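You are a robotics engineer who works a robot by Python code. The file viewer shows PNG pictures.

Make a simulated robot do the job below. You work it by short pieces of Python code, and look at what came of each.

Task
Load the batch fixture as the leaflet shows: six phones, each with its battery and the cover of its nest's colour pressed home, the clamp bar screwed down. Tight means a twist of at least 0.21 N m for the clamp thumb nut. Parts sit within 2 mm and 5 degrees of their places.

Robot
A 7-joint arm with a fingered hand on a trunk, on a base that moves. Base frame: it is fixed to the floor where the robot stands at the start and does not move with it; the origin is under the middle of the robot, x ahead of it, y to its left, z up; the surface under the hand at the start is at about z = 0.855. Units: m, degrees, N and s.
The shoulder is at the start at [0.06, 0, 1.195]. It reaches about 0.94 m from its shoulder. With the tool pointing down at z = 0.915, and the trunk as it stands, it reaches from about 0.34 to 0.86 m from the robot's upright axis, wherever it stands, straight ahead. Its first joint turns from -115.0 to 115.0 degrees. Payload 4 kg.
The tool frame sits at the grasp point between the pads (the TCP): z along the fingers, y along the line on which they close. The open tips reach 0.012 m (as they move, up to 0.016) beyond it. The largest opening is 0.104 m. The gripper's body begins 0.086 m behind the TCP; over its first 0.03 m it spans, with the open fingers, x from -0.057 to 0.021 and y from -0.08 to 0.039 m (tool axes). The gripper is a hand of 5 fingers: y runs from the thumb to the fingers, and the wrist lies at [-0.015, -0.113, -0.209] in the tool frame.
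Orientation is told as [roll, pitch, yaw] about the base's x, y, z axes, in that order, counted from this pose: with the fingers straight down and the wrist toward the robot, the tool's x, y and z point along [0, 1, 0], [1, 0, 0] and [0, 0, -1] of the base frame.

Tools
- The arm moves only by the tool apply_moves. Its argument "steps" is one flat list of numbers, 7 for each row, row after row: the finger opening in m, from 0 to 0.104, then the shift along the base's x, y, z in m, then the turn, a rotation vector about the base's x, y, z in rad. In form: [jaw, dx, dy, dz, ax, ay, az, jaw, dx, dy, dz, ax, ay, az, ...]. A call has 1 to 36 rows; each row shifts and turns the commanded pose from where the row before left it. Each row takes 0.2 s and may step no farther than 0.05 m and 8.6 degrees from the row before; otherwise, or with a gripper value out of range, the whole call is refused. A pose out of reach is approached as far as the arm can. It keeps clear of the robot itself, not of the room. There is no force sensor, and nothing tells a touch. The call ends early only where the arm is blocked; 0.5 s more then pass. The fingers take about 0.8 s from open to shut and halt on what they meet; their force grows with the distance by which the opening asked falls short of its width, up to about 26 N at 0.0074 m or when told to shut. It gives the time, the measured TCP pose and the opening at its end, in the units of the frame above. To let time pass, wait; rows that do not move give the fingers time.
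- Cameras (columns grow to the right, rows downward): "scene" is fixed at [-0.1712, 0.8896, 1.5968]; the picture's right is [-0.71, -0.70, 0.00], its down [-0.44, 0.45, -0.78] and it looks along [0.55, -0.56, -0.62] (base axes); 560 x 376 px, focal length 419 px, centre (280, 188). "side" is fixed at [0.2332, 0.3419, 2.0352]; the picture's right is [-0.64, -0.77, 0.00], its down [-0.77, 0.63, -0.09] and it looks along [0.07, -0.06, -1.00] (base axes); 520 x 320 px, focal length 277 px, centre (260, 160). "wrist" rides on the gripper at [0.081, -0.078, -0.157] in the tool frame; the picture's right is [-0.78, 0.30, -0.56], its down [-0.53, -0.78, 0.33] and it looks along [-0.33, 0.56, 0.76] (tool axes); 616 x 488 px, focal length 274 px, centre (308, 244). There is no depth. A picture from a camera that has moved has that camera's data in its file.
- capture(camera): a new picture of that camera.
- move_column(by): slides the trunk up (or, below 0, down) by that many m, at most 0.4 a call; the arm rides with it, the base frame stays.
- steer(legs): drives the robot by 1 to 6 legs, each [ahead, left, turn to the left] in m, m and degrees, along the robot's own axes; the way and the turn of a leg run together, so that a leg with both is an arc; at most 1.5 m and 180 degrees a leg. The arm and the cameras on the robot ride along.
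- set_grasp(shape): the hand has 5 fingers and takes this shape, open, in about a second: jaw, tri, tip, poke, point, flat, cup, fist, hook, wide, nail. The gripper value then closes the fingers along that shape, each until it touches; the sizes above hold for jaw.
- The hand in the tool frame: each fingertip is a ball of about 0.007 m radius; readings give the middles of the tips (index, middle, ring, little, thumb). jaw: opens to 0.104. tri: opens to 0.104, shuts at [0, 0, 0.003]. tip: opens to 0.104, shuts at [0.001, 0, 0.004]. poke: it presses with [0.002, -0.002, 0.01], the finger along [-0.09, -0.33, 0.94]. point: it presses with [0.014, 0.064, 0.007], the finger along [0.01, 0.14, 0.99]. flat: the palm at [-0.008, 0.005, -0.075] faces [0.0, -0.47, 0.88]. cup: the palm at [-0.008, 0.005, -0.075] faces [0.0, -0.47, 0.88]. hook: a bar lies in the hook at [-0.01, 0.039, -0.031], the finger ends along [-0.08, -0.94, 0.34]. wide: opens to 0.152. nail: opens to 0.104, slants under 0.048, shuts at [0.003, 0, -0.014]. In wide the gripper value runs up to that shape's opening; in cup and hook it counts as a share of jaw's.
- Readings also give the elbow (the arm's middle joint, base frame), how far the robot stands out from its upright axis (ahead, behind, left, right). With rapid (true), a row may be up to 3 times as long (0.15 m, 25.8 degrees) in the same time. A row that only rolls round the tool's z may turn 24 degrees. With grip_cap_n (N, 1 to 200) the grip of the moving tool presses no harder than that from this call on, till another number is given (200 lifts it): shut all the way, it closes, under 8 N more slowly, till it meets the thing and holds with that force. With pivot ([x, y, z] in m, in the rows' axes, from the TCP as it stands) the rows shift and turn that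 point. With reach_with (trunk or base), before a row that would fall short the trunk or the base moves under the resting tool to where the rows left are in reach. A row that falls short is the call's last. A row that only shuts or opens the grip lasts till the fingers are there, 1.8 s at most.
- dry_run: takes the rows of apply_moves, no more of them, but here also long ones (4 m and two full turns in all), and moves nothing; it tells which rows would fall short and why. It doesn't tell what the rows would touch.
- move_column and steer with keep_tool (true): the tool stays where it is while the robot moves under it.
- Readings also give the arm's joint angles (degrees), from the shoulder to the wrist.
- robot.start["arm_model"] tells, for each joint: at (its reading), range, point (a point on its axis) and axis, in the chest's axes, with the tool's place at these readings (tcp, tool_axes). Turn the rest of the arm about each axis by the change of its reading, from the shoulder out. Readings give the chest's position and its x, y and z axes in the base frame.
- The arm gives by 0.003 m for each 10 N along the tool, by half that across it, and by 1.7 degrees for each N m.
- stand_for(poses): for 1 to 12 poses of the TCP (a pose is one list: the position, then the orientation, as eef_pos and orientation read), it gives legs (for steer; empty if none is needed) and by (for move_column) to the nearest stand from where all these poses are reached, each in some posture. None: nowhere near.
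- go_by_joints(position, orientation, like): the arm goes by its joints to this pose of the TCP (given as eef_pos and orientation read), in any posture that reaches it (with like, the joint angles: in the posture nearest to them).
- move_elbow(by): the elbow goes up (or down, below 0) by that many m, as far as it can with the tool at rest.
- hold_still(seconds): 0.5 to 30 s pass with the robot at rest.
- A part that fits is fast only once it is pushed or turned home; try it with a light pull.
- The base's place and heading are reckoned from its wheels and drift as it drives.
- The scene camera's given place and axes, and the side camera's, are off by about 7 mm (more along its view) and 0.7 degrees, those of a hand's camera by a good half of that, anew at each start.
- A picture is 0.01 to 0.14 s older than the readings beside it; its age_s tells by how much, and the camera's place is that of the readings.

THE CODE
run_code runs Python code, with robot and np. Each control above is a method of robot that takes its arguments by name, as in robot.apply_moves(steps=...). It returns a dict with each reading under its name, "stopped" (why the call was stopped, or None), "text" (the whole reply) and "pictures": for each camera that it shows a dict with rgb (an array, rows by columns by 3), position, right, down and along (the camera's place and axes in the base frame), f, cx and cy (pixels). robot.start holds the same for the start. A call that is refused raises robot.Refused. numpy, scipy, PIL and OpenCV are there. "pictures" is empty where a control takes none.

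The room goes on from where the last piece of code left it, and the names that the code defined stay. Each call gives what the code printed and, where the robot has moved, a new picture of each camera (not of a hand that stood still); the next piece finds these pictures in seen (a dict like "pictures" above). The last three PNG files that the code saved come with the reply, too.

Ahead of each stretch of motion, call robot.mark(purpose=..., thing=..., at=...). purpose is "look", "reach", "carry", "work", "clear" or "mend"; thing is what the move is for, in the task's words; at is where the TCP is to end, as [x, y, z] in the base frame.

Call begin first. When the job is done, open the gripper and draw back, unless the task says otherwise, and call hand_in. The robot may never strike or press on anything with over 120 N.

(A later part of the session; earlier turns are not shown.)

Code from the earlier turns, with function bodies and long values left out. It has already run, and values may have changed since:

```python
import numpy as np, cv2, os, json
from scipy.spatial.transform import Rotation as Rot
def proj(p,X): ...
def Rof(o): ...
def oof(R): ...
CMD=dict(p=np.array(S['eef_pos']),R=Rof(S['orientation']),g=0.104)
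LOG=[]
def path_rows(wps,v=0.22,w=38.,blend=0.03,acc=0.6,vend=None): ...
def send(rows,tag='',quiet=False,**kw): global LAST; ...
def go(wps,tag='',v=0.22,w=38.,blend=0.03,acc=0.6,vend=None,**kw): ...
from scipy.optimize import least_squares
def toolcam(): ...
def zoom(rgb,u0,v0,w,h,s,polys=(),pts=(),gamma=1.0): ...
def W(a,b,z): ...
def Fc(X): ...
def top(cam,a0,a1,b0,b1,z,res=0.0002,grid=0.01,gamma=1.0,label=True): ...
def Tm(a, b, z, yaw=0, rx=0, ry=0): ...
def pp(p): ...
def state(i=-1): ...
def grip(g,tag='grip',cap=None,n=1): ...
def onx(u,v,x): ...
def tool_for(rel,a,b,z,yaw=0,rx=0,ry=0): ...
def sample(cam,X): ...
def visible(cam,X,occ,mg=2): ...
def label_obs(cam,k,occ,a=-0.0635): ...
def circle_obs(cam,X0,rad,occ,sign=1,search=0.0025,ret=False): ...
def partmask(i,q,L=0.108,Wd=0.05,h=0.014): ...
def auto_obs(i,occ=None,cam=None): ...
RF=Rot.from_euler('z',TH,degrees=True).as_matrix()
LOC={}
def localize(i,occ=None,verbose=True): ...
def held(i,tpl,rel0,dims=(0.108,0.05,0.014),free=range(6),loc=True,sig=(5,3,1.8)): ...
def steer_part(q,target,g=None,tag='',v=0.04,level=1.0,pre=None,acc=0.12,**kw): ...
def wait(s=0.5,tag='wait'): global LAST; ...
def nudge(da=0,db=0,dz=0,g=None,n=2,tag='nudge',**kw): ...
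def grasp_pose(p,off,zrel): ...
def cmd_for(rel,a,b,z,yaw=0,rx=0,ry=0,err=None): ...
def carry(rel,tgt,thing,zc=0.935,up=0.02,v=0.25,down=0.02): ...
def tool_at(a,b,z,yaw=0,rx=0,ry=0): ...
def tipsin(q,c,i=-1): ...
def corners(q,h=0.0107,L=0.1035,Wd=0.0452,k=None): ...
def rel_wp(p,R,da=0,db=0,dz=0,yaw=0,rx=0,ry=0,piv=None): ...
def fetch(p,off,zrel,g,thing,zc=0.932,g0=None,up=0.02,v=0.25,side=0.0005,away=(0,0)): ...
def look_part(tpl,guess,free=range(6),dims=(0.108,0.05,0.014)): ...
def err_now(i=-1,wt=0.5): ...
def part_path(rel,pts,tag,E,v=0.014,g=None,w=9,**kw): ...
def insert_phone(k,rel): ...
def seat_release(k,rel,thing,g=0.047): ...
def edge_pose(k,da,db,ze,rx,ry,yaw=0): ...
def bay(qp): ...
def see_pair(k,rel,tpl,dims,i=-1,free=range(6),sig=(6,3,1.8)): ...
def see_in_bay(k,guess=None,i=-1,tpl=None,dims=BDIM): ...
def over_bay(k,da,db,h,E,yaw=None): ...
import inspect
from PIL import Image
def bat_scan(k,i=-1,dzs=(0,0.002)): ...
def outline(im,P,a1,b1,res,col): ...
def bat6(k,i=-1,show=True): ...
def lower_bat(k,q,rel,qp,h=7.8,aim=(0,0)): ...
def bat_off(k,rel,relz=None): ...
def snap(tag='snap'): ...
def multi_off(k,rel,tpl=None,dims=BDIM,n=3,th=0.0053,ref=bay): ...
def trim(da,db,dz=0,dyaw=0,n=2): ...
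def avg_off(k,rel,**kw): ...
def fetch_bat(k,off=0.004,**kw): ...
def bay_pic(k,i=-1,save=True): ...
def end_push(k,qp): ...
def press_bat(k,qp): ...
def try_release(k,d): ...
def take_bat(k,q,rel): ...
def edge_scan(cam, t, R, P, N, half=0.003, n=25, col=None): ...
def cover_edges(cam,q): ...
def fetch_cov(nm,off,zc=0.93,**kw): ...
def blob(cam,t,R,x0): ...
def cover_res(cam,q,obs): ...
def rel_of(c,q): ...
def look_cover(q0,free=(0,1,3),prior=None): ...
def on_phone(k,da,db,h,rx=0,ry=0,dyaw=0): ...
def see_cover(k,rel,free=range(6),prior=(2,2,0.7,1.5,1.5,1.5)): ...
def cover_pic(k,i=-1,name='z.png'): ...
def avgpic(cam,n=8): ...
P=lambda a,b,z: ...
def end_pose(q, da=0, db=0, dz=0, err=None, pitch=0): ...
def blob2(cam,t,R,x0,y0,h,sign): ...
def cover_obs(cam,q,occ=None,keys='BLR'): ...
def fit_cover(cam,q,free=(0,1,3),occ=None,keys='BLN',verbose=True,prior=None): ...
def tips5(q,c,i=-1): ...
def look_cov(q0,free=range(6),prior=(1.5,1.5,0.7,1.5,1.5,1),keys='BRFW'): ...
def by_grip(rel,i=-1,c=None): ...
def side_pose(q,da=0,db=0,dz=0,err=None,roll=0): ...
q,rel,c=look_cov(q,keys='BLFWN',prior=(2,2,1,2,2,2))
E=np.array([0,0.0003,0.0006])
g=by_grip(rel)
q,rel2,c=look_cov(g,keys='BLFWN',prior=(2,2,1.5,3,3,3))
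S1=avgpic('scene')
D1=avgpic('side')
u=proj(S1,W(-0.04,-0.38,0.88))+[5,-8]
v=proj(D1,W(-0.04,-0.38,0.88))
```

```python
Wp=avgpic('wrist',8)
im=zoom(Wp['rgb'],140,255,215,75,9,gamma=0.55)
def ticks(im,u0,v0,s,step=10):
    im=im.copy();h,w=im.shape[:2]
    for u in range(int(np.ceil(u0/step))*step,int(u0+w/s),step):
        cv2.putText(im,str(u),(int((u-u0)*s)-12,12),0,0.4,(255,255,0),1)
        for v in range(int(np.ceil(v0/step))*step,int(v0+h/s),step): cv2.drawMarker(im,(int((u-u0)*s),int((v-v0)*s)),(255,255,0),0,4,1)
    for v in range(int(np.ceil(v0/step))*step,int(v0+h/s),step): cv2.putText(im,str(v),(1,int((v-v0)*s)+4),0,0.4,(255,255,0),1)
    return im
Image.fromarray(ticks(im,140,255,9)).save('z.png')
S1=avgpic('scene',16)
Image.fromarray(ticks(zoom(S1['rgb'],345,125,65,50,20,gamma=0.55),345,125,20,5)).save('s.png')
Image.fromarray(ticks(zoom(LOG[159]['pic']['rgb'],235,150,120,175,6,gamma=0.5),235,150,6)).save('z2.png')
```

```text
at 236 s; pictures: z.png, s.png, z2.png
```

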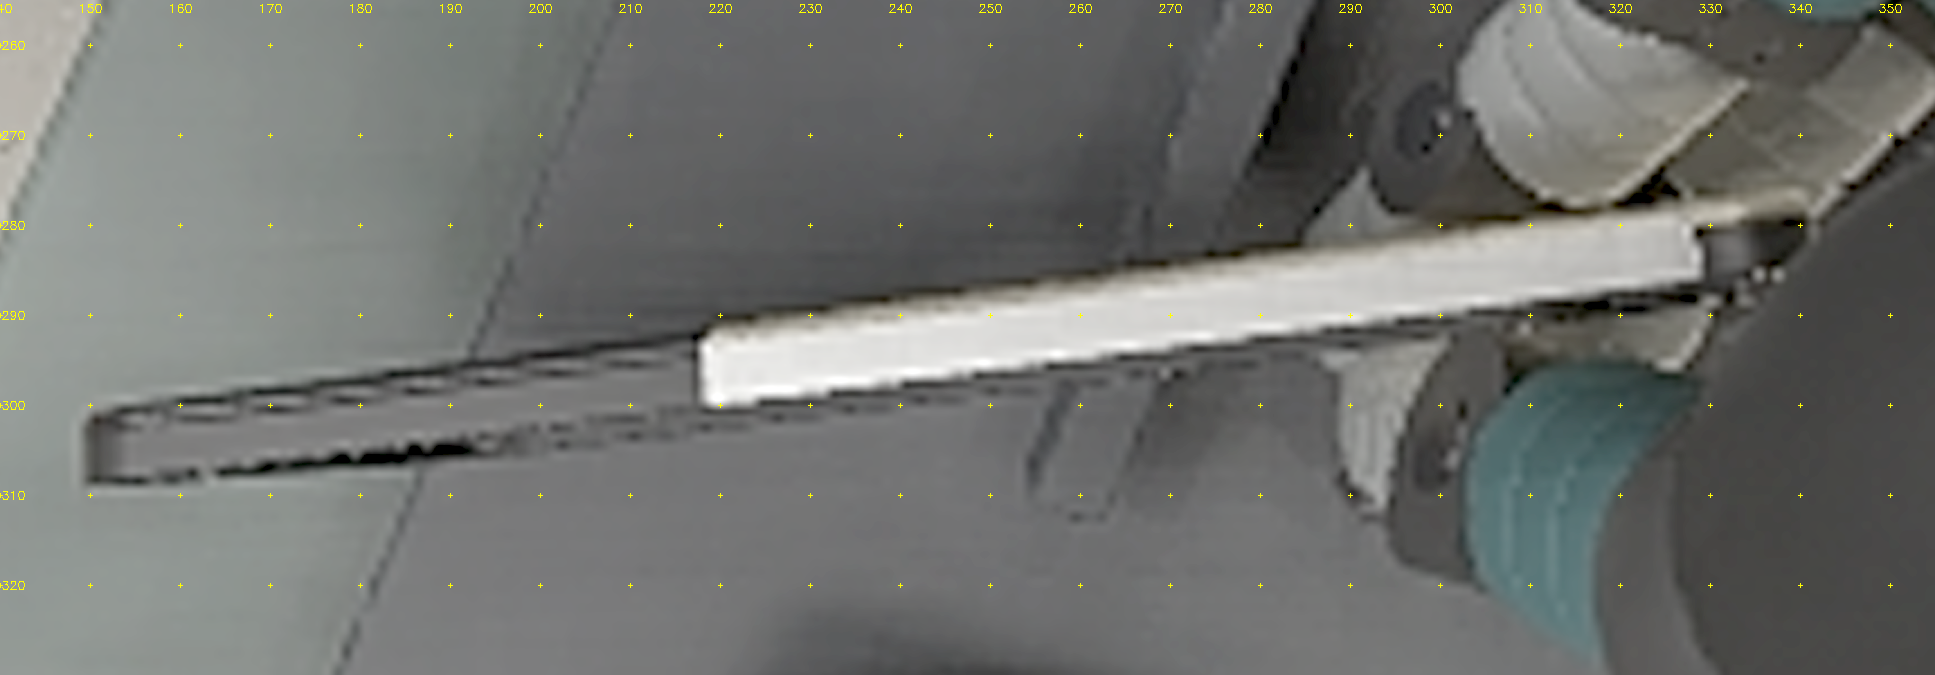

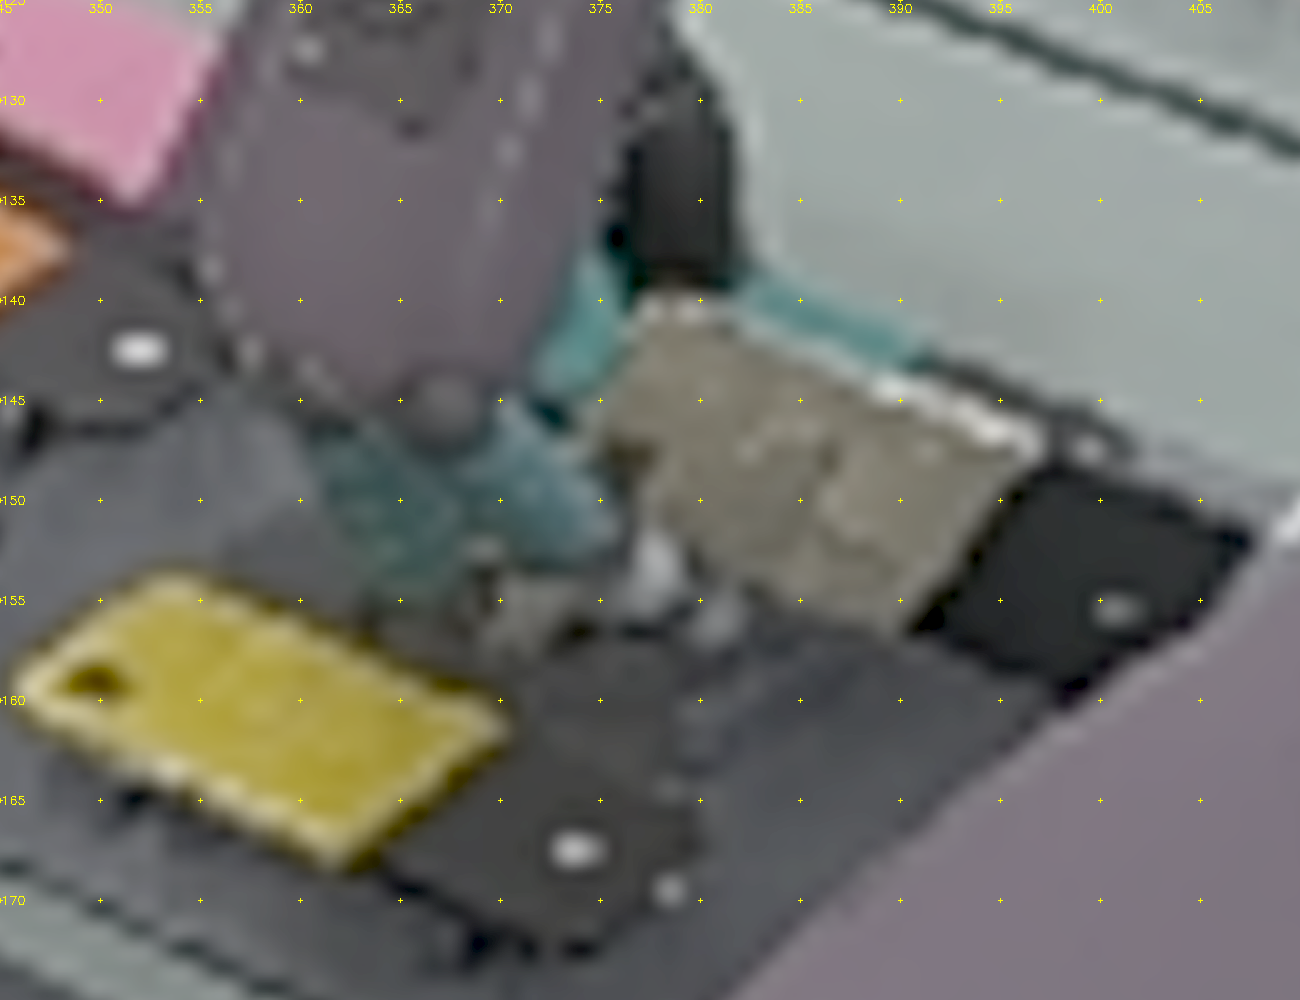

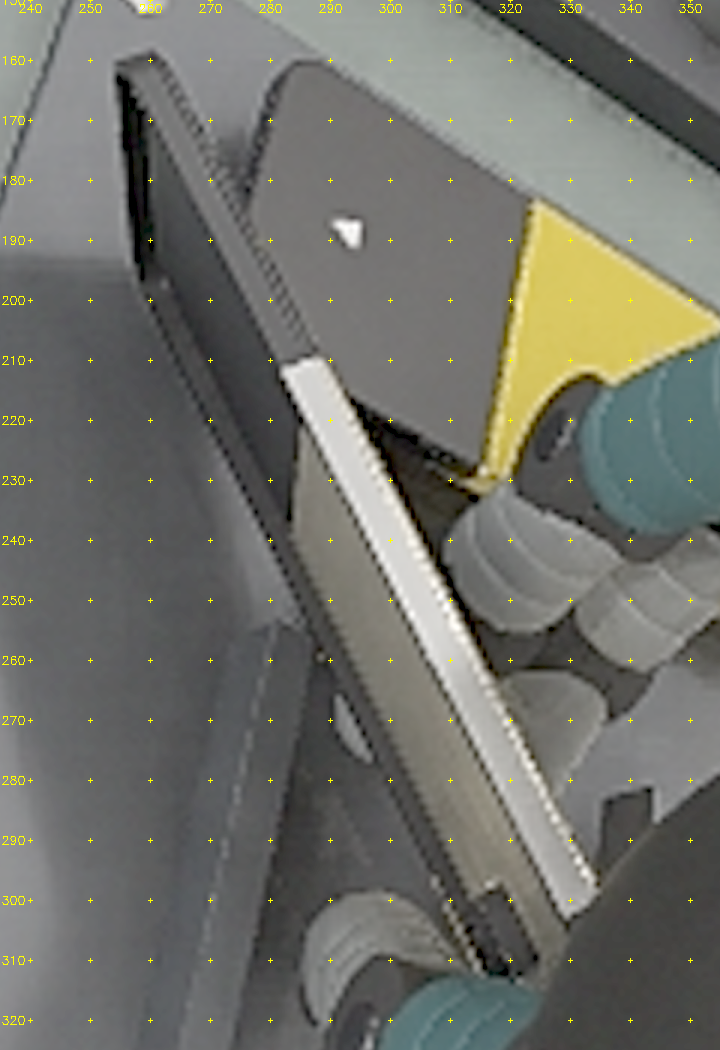

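```python
def Xw(q,x): 
    t,R=Tm(*q);return t+np.array(x)*1e-3@R.T
qy=np.r_[-0.0147,-0.2998,0.872,0,0,0];qo=np.r_[0.1153,-0.3749,0.872,0,0,0]
ref=np.vstack([Xw(qy,[[-37.5,0,0],[42.2,10.7,0],[-10.9,-22.6,0],[-10.9,22.6,0]]),Xw(qo,[[-37.5,0,0]])])
uvr=np.array([[373.7,167.4],[349.8,159],[370.3,161.3],[362,168.3],[352,142.4]])
dS=uvr-proj(S1,ref);print(dS.round(1));dS=dS.mean(0)
c=LOC[160]
def mk(x): return x[:3],Rot.from_rotvec(x[3:6]).as_matrix()
def f(x):
    t,R=mk(x);T=x[6];L=lambda P:t+np.array(P)*1e-3@R.T
    w=proj(c,L([[-10.9,-22.6,0],[-10.9,-22.6,-T],[-51.0,-18,-0.3],[-51.0,-18,-T],[51.3,-16,0]]))-np.array([[218,291.2],[218.3,300.2],[149.7,301.3],[149.7,308.8],[341,276.5]])
    s=proj(S1,L([[-10.9,-22.6,0],[-10.9,22.6,0],[-37.5,0,0],[42.2,10.7,0]]))+dS-np.array([[397.2,147.5],[389.8,156.8],[400.7,155.5],[376.5,148]])
    lo=proj(c,L([[-10.9,22.6,-T]]))[0,1]-302.2
    return np.r_[w.ravel()/0.7,s.ravel()/0.5,lo/1.5]
best=None
for yaw in(0,15,30):
    t,R=Tm(-0.06,-0.39,0.895,yaw,-70,0);s=least_squares(f,np.r_[t,Rot.from_matrix(R).as_rotvec(),4.7],x_scale=[1e-3]*3+[.02]*3+[1])
    if best is None or s.cost<best.cost:best=s
t,R=mk(best.x);e=Rot.from_matrix(RF.T@R).as_euler('xyz',degrees=True);qc=np.r_[Fc(t),e[2],e[0],e[1]];print(pp(qc),'T',best.x[6],best.cost,best.fun.round(1))
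print('corners NR,NL,FR,FL',(np.array([Fc(x) for x in Xw(qc,[[-51.5,-22.6,0],[-51.5,22.6,0],[51.5,-22.6,0],[51.5,22.6,0]])])*1e3).round(1))
tips5(qc,c,160);rel=rel_of(c,qc);print('rel',(rel[0]*1e3).round(1));print('cover axes in tool\n',rel[1].round(2));print('normal in F',(RF.T@R)[:,2].round(2))
print('tips F',[(Fc(c['t']+c['R']@x)*1e3).round(1).tolist() for x in LOG[160]['tips']])
```

```text
[[-1.8  6.8]
 [-1.4  6.5]
 [-1.4  7.1]
 [-1.9  7.7]
 [-0.4  6.5]]
a -55.94 b -383.48 z 891.99 yaw 30.67 rx -106.63 ry -17.60 T 4.480488046817801 3.830001471830677 [-0.3 -0.2 -0.3 -0.2  0.2 -0.2  0.   0.5 -0.2  0.4 -1.3  0.4 -0.  -1.   0.6 -1.  -1.4  0.5 -0.7]
corners NR,NL,FR,FL [[-107.1 -406.3  897.1]
 [ -89.2 -410.7  855.8]
 [ -22.6 -356.2  928.2]
 [  -4.8 -360.7  886.9]]
  tips in part frame [[17.1, 33.3, 2.1], [29.3, 43.0, -6.6], [81.5, -2.0, -16.2], [93.1, -0.5, -22.9], [21.7, 33.0, -9.0]]
rel [ 36.7 -18.4  -9.2]
cover axes in tool
 [[-0.66 -0.54  0.53]
 [ 0.34  0.41  0.84]
 [-0.67  0.74 -0.08]]
normal in F [-0.41  0.87 -0.27]
tips F [[-29.6, -376.6, 866.2], [-12.2, -379.2, 863.4], [16.8, -357.7, 922.8], [29.6, -358.0, 926.8], [-21.4, -384.0, 870.8]]
at 236 s; pictures: none, as the robot has not moved
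```

```python
CT=0.0046
tc_,Rc_=Tm(*qc);u=Rc_[:,0];p0=Xw(qc,[[0,22.6,-2.3]])[0]
def about(p0,u,deg,p=None,R=None):
    Q=Rot.from_rotvec(u*np.radians(deg)).as_matrix();p=CMD['p'] if p is None else p;R=CMD['R'] if R is None else R
    return p0+Q@(p-p0),Q@R
wps=[(*about(p0,u,d),0.0) for d in(12,24,36)]
print(oof(wps[-1][1]),Fc(wps[-1][0]))
rows=path_rows(wps,v=0.03,w=18,acc=0.1,blend=0.001);print(len(rows))
print(robot.dry_run(steps=[float(x) for row in rows for x in row])['text'])
```

```text
[ 26.8668   0.074  103.5778] [-0.0231 -0.3715  0.8675]
12
every row is in reach
fingertips at the last pose, as now bent (base frame): [[0.374, -0.125, 0.868], [0.388, -0.121, 0.86], [0.434, -0.118, 0.914], [0.447, -0.116, 0.914], [0.383, -0.131, 0.866]]
at 236 s; pictures: scene, wrist, side
```

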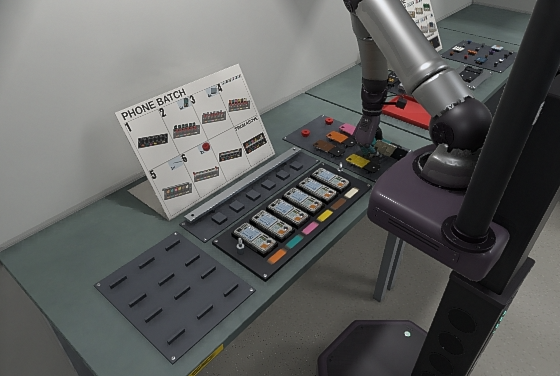

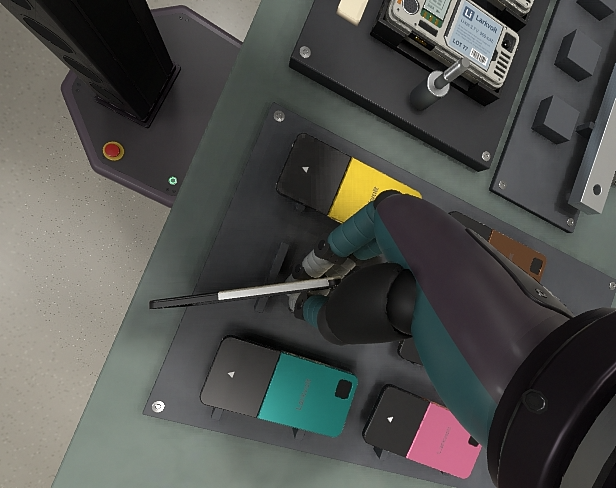

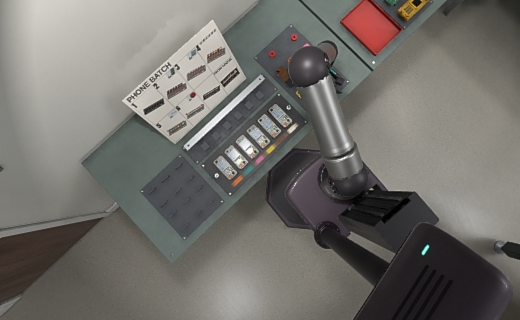

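```python
wps=[]
for d in(11,22,33):
    p,R=about(p0,u,d);wps.append((p+[0,0,0.004*d/33],R,0.0))
robot.mark(purpose='mend',thing='lean the cream cover face up',at=list(wps[-1][0]))
r=go(wps,'swing',v=0.03,w=18,acc=0.1,blend=0.001);state()
S1=avgpic('scene',12)
Image.fromarray(ticks(zoom(S1['rgb'],345,125,65,50,18,gamma=0.55),345,125,18,5)).save('s.png')
Image.fromarray(ticks(zoom(LOG[-1]['pic']['rgb'],130,200,240,170,7,gamma=0.55),130,200,7)).save('z.png')
```

```text
# 161 swing t 238.6 pos [0.3841, -0.1266, 0.8715] ori [25.9, 2.6, 102.6] w 0.0002 stopped None | cmd [ 0.3841 -0.1253  0.8714] [ 25.81   2.73 102.64] q [19.3, 71.3, -30.0, 74.9, 31.3, 85.4, -150.9]
  tcp(F) mm [ -22.68 -373.01  871.59] ori [25.83  2.64  8.47] meas-cmd(F) [ 0.06 -0.98  0.2 ] w 0.0002 tips [[8.7, 2.6, 3.9], [-9.1, 3.7, 3.3], [-0.3, -4.6, 2.8]]
at 239 s; pictures: scene, wrist, side, s.png, z.png
```

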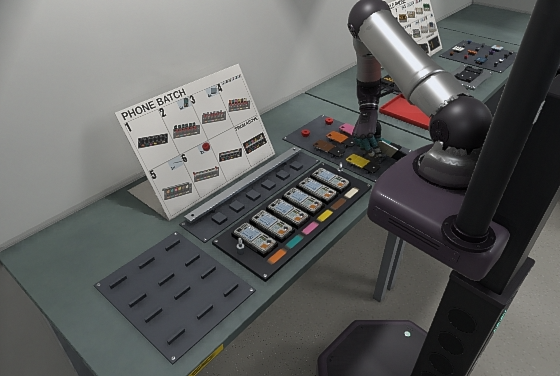

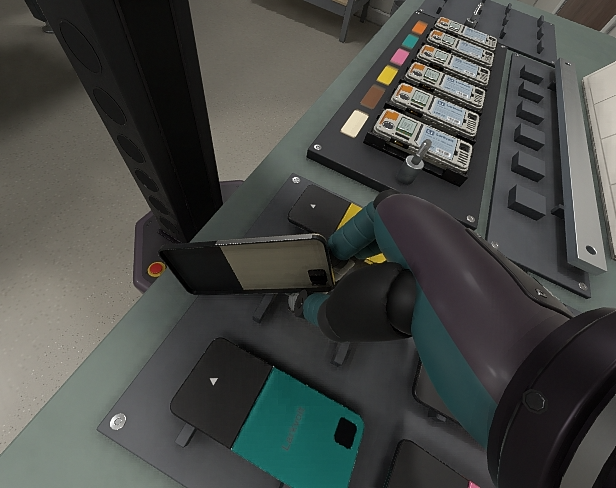

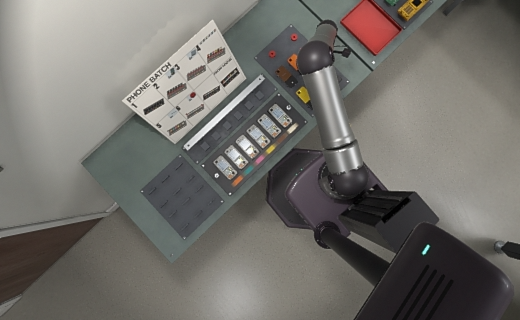

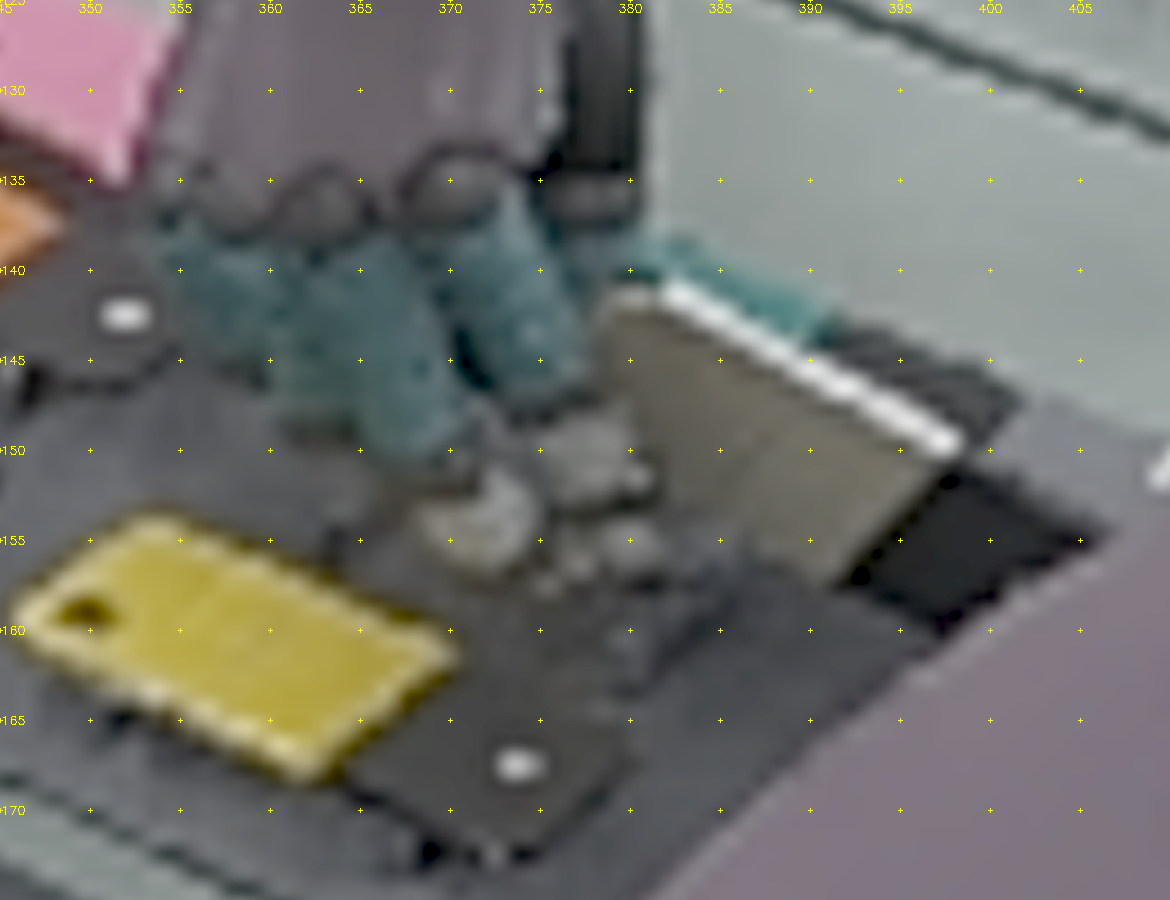

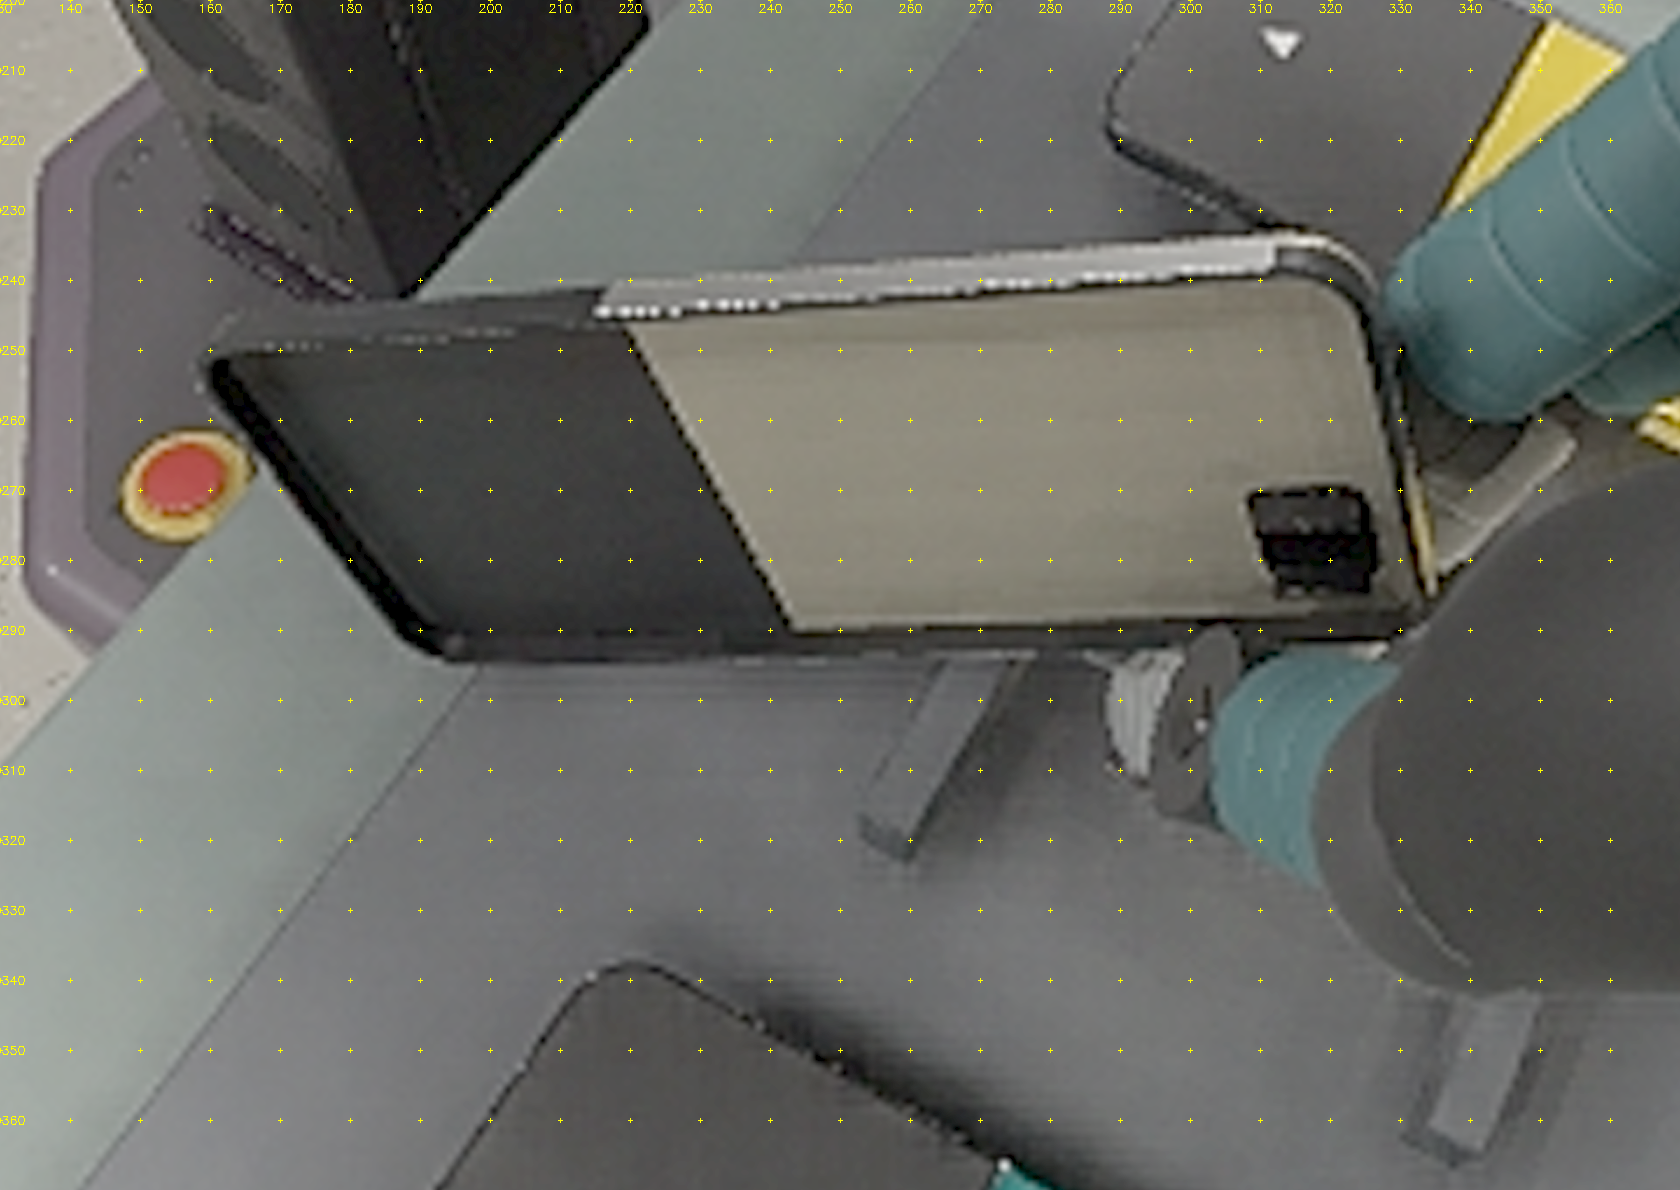

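```python
c=localize(-1)
def seg_d(P,uv):
    d=P[1]-P[0];n=np.array([-d[1],d[0]])/np.linalg.norm(d);return (np.array(uv)-P[0])@n
def f(x):
    t,R=mk(x);T=4.5;L=lambda P:t+np.array(P)*1e-3@R.T
    w=proj(c,L([[-10.9,-22.6,-T],[-10.9,-22.6,-0.3],[-10.9,21.5,-1.2],[42.2,10.7,-0.8]]))-np.array([[215,245.2],[218,240.8],[243,289.7],[317.5,277.5]])
    l=[seg_d(proj(c,L([[-40,-22.6,-0.3],[40,-22.6,-0.3]])),p) for p in((175,244),(310,233.3))]
    l+=[seg_d(proj(c,L([[-40,22.6,-T],[40,22.6,-T]])),p) for p in((200,294.4),(280,293.3))]
    l+=[seg_d(proj(c,L([[-51.5,-15,-T],[-51.5,15,-T]])),p) for p in((164,263),(183,287))]
    l+=[seg_d(proj(c,L([[51.5,-15,-0.3],[51.5,15,-0.3]])),p) for p in((328.5,248),(335,283))]
    s=proj(S1,L([[-10.9,-22.6,0],[-10.9,22.6,0]]))+dS-np.array([[398.3,150.5],[391,157.5]])
    return np.r_[w.ravel()/0.7,np.array(l)/0.5,s.ravel()/0.8]
t,R=Tm(*qc);s=least_squares(f,np.r_[t,Rot.from_matrix(R).as_rotvec()],x_scale=[1e-3]*3+[.02]*3)
t,R=mk(s.x);e=Rot.from_matrix(RF.T@R).as_euler('xyz',degrees=True);qc=np.r_[Fc(t),e[2],e[0],e[1]];print(pp(qc),s.cost,s.fun.round(1))
print('corners NR,NL,FR,FL',(np.array([Fc(x) for x in Xw(qc,[[-51.5,-22.6,0],[-51.5,22.6,0],[51.5,-22.6,0],[51.5,22.6,0]])])*1e3).round(1))
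tips5(qc,c);rel=rel_of(c,qc);print('rel',(rel[0]*1e3).round(1));print('cover axes in tool\n',rel[1].round(2));print('axes in F\n',(RF.T@R).round(2))
print('tips F',[(Fc(c['t']+c['R']@x)*1e3).round(1).tolist() for x in LOG[-1]['tips']])
print('corners in tool',((np.array(Xw(qc,[[-51.5,-22.6,0],[-51.5,22.6,0],[51.5,-22.6,0],[51.5,22.6,0]]))-c['t'])@c['R']*1e3).round(1))
# finger joints from two earlier pictures with closed fingers cannot be had (same view); print joint pixel rays
```

```text
loc 161 ['L0', 'L1', 'L2', 'L3', 'L4', 'L5', 'cv_nl', 'cv_nr', 'fx_nr'] rms 0.08 shift(F) [-1.45  0.42  0.19] [ 0.02 -0.    0.04] true-cmd(F) [-1.39 -0.56  0.39]
a -61.95 b -380.46 z 893.27 yaw 22.76 rx -106.25 ry -21.44 9.814784442559136 [ 0.2  0.3 -0.3 -0.6  0.9 -0.5  0.8 -2.5  1.3 -1.5 -1.6 -0.3  0.3 -0.2 -1.  -0.3 -0.5 -1.7 -0.2 -0.4]
corners NR,NL,FR,FL [[-115.9 -396.2  894.6]
 [ -96.4 -401.8  854.2]
 [ -27.5 -359.1  932.3]
 [  -8.  -364.7  891.9]]
  tips in part frame [[19.5, 30.1, 6.1], [31.7, 43.1, 6.5], [86.0, 16.4, -19.5], [97.4, 21.7, -22.1], [24.6, 37.2, -1.4]]
rel [44.  -3.2 -2.4]
cover axes in tool
 [[-0.65 -0.76  0.03]
 [ 0.21 -0.14  0.97]
 [-0.73  0.63  0.25]]
axes in F
 [[ 0.86  0.43 -0.28]
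 [ 0.36 -0.12  0.92]
 [ 0.37 -0.89 -0.26]]
tips F [[-33.9, -371.4, 871.9], [-17.9, -368.3, 864.7], [24.4, -369.5, 915.1], [37.2, -368.5, 915.3], [-24.4, -377.4, 869.3]]
corners in tool [[ 94.6 -10.8  20.9]
 [ 60.2 -17.3  49.5]
 [ 27.8  11.  -54.4]
 [ -6.6   4.5 -25.8]]
at 239 s; pictures: none, as the robot has not moved
```

```python
tc=toolcam()
def ray_x(uv,x):
    d=np.array([(uv[0]-tc['cx'])/tc['f'],(uv[1]-tc['cy'])/tc['f'],1])@np.array([tc['right'],tc['down'],tc['along']]);p=np.array(tc['position']);return ((p+d*(x-p[0])/d[0])*1e3).round(1)
print('DIP',ray_x((298,268),0.0155),'PIP',ray_x((321,241),0.0165),'thumb IP',ray_x((302,305),0.008))
robot.mark(purpose='mend',thing='pinch the cream cover',at=list(CMD['p']+RF@[-0.004,0.004,0.018]))
send([[0.004,0,0,0,0,0,0],[0.012,0,0,0,0,0,0]],'open a little');state()
Image.fromarray(ticks(zoom(LOG[-1]['pic']['rgb'],130,190,240,170,7,gamma=0.55),130,190,7)).save('z.png')
S1=avgpic('scene',12)
Image.fromarray(ticks(zoom(S1['rgb'],345,125,65,50,18,gamma=0.55),345,125,18,5)).save('s.png')
```

```text
DIP [ 15.5  10.3 -10.1] PIP [ 16.5  23.7 -30.9] thumb IP [  8.  -14.6 -18.2]
# 162 open a little t 239.9 pos [0.3844, -0.1267, 0.8715] ori [25.9, 2.6, 102.6] w 0.0118 stopped None | cmd [ 0.3841 -0.1253  0.8714] [ 25.81   2.73 102.64] q [19.3, 71.3, -30.0, 74.9, 31.3, 85.4, -150.9]
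  tcp(F) mm [ -22.41 -373.13  871.57] ori [25.81  2.66  8.46] meas-cmd(F) [ 0.32 -1.1   0.18] w 0.0118 tips [[8.4, 13.1, 3.3], [-8.4, 12.6, 4.3], [-0.4, -13.8, 3.3]]
at 240 s; pictures: scene, wrist, side, z.png, s.png
```

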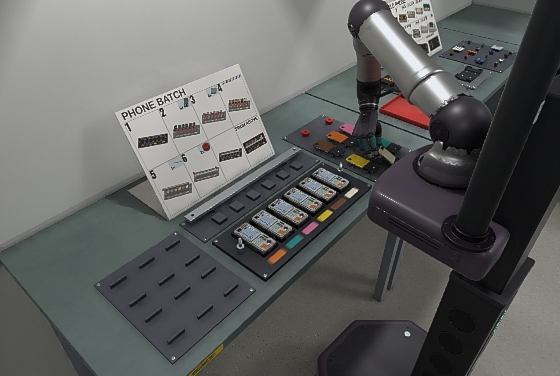

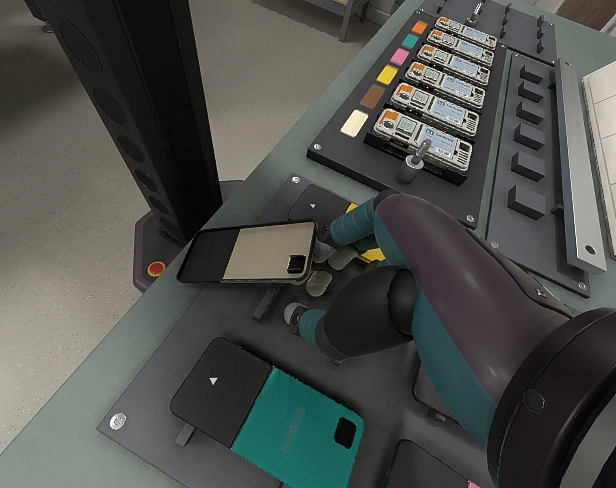

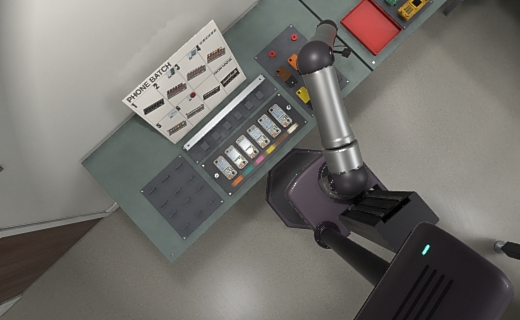

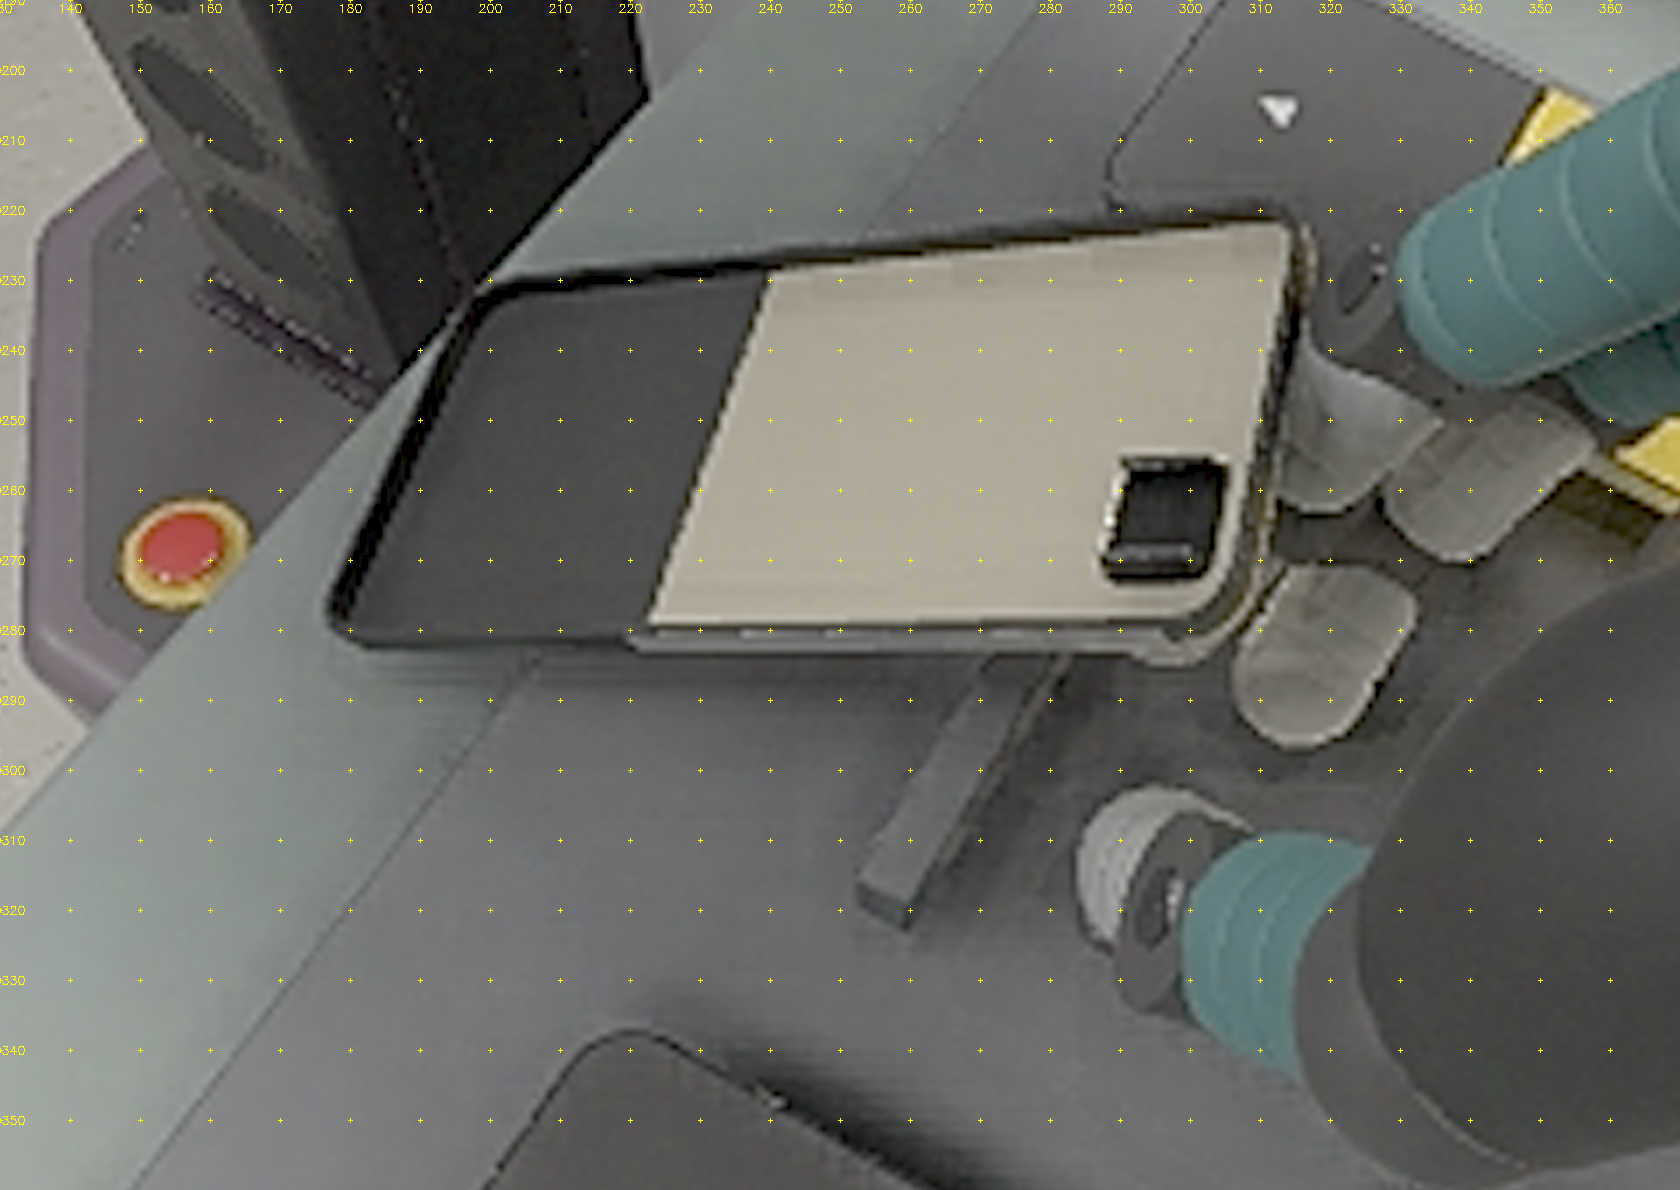

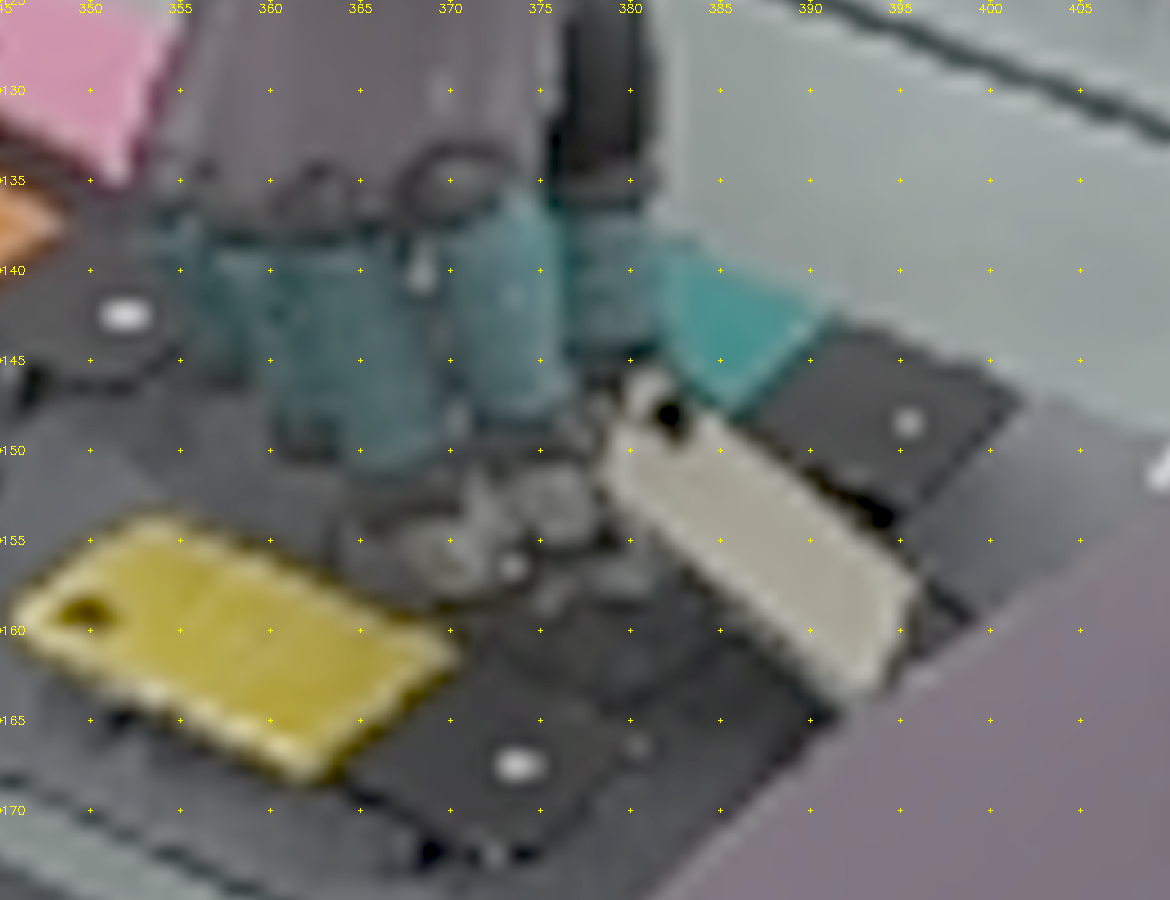

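```python
c=localize(-1)
def f(x):
    t,R=mk(x);T=4.5;L=lambda P:t+np.array(P)*1e-3@R.T
    w=proj(c,L([[-10.9,-21.4,-1.2],[-10.9,22.6,-T],[42.2,10.7,-0.8]]))-np.array([[240,228.5],[219.6,280.5],[296.5,263.8]])
    l=[seg_d(proj(c,L([[-10.9,-20,-1.2],[-10.9,20,-1.2]])),p) for p in((222.8,278.5),)]
    l+=[seg_d(proj(c,L([[-40,22.6,-0.3],[40,22.6,-0.3]])),p) for p in((190,282.6),(285,283.3))]
    l+=[seg_d(proj(c,L([[-40,-22.6,-T],[40,-22.6,-T]])),p) for p in((215,228.3),(305,219.3))]
    l+=[seg_d(proj(c,L([[-51.5,-15,-T],[-51.5,15,-T]])),p) for p in((195,236),(178.3,272))]
    l+=[seg_d(proj(c,L([[51.5,-15,-0.3],[51.5,15,-0.3]])),p) for p in((317.5,230),(312,268))]
    s=proj(S1,L([[42.2,10.7,-0.8],[-10.9,21.4,-1.2]]))+dS-np.array([[382.2,148],[396,157.3]])
    return np.r_[w.ravel()/0.7,np.array(l)/0.5,s.ravel()/0.8]
t,R=Tm(-0.07,-0.37,0.88,25,-170,-25);s=least_squares(f,np.r_[t,Rot.from_matrix(R).as_rotvec()],x_scale=[1e-3]*3+[.02]*3)
t,R=mk(s.x);e=Rot.from_matrix(RF.T@R).as_euler('xyz',degrees=True);qc=np.r_[Fc(t),e[2],e[0],e[1]];print(pp(qc),s.cost,s.fun.round(1))
print('corners NR,NL,FR,FL',(np.array([Fc(x) for x in Xw(qc,[[-51.5,-22.6,0],[-51.5,22.6,0],[51.5,-22.6,0],[51.5,22.6,0]])])*1e3).round(1))
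tips5(qc,c);rel=rel_of(c,qc);print('rel',(rel[0]*1e3).round(1));print('cover axes in tool\n',rel[1].round(2));print('axes in F\n',(RF.T@R).round(2))
print('tips F',[(Fc(c['t']+c['R']@x)*1e3).round(1).tolist() for x in LOG[-1]['tips']])
print('corners in tool',((np.array(Xw(qc,[[-51.5,-22.6,0],[-51.5,22.6,0],[51.5,-22.6,0],[51.5,22.6,0]]))-c['t'])@c['R']*1e3).round(1))
print('DIP',ray_x((305,252),0.0155),'PIP',ray_x((324,230),0.0165),'thumb IP',ray_x((297,319),0.008))
Image.fromarray(top(c,-0.14,0.04,-0.47,-0.27,0.855,res=0.00022,grid=0.01,gamma=0.6)).save('cv.png')
```

```text
loc 162 ['L0', 'L1', 'L2', 'L3', 'L4', 'L5', 'cv_nl', 'cv_nr', 'fx_nr'] rms 0.08 shift(F) [-1.46  0.43  0.17] [ 0.01 -0.    0.03] true-cmd(F) [-1.14 -0.67  0.35]
a -72.65 b -367.30 z 876.99 yaw 16.59 rx 179.83 ry -30.15 10.548278419769035 [ 1.7  1.1 -0.9 -0.3  1.2  1.7  1.1 -1.1  0.8  0.9  1.  -0.5 -0.6  0.8 -2.  -0.7  1.  -0.3  0.2]
corners NR,NL,FR,FL [[-121.7 -358.3  851.1]
 [-108.9 -401.7  851.2]
 [ -36.4 -332.9  902.8]
 [ -23.6 -376.3  902.9]]
  tips in part frame [[30.4, 4.8, 23.6], [38.7, 7.7, 38.0], [96.8, 30.7, 15.5], [106.8, 33.9, 22.6], [32.6, 32.7, 28.0]]
rel [45.2 12.3 15.4]
cover axes in tool
 [[-0.55 -0.14 -0.82]
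 [ 0.1  -0.99  0.11]
 [-0.83 -0.02  0.56]]
axes in F
 [[ 0.83  0.28  0.48]
 [ 0.25 -0.96  0.14]
 [ 0.5   0.   -0.86]]
tips F [[-34.7, -361.1, 871.8], [-20.1, -359.8, 863.6], [23.8, -370.7, 912.3], [36.4, -370.3, 911.2], [-22.9, -386.6, 869.2]]
corners in tool [[ 76.8  29.6  58.6]
 [ 70.3 -15.1  57.6]
 [ 20.2  39.7 -26.8]
 [ 13.7  -5.  -27.8]]
DIP [ 15.5  23.1 -11.6] PIP [ 16.5  33.5 -29.8] thumb IP [  8.  -23.6 -17.9]
at 240 s; pictures: cv.png
```

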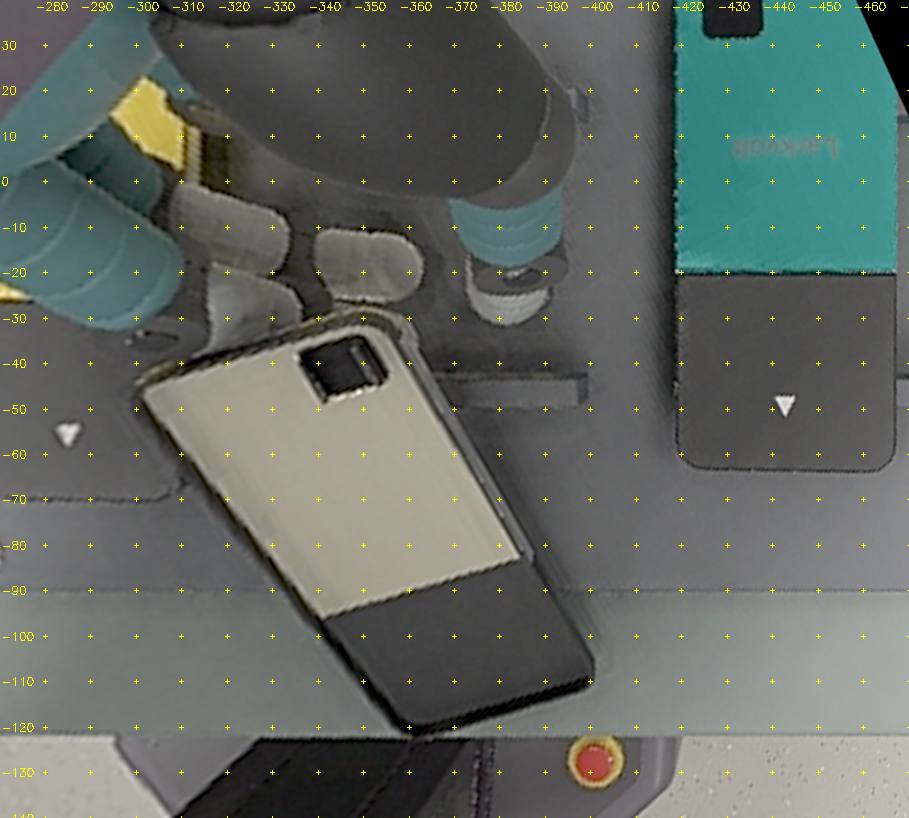

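```python
robot.mark(purpose='mend',thing='let the cream cover down onto the rail',at=list(CMD['p']+RF@[0.036,0.006,0.012]))
c0=CMD['p'];g=CMD['g'];R=CMD['R']
r=go([(c0+RF@[0.018,0.004,0.003],R,g),(c0+RF@[0.036,0.007,0.013],R,g)],'let down',v=0.025,acc=0.1,blend=0.005);state()
c=localize(-1)
Image.fromarray(top(c,-0.14,0.04,-0.47,-0.27,0.865,res=0.00022,grid=0.01,gamma=0.6)).save('cv.png')
```

```text
# 163 let down t 242.3 pos [0.4194, -0.1161, 0.8847] ori [25.9, 2.6, 102.6] w 0.013 stopped None | cmd [ 0.4195 -0.1157  0.8844] [ 25.81   2.73 102.64] q [18.3, 71.4, -28.7, 69.6, 31.4, 89.3, -146.4]
  tcp(F) mm [  13.34 -364.65  884.62] ori [25.79  2.66  8.5 ] meas-cmd(F) [0.08 0.39 0.23] w 0.013 tips [[8.8, 13.4, 4.6], [-8.4, 12.6, 4.3], [-0.4, -13.8, 3.3]]
  loc 163 ['L0', 'L1', 'L2', 'L3', 'L4', 'L5', 'cv_nl', 'cv_nr', 'fx_nr'] rms 0.11 shift(F) [-1.06 -0.52  0.58] [0.01 0.   0.02] true-cmd(F) [-0.98 -0.13  0.81]
at 242 s; pictures: scene, wrist, side, cv.png
```

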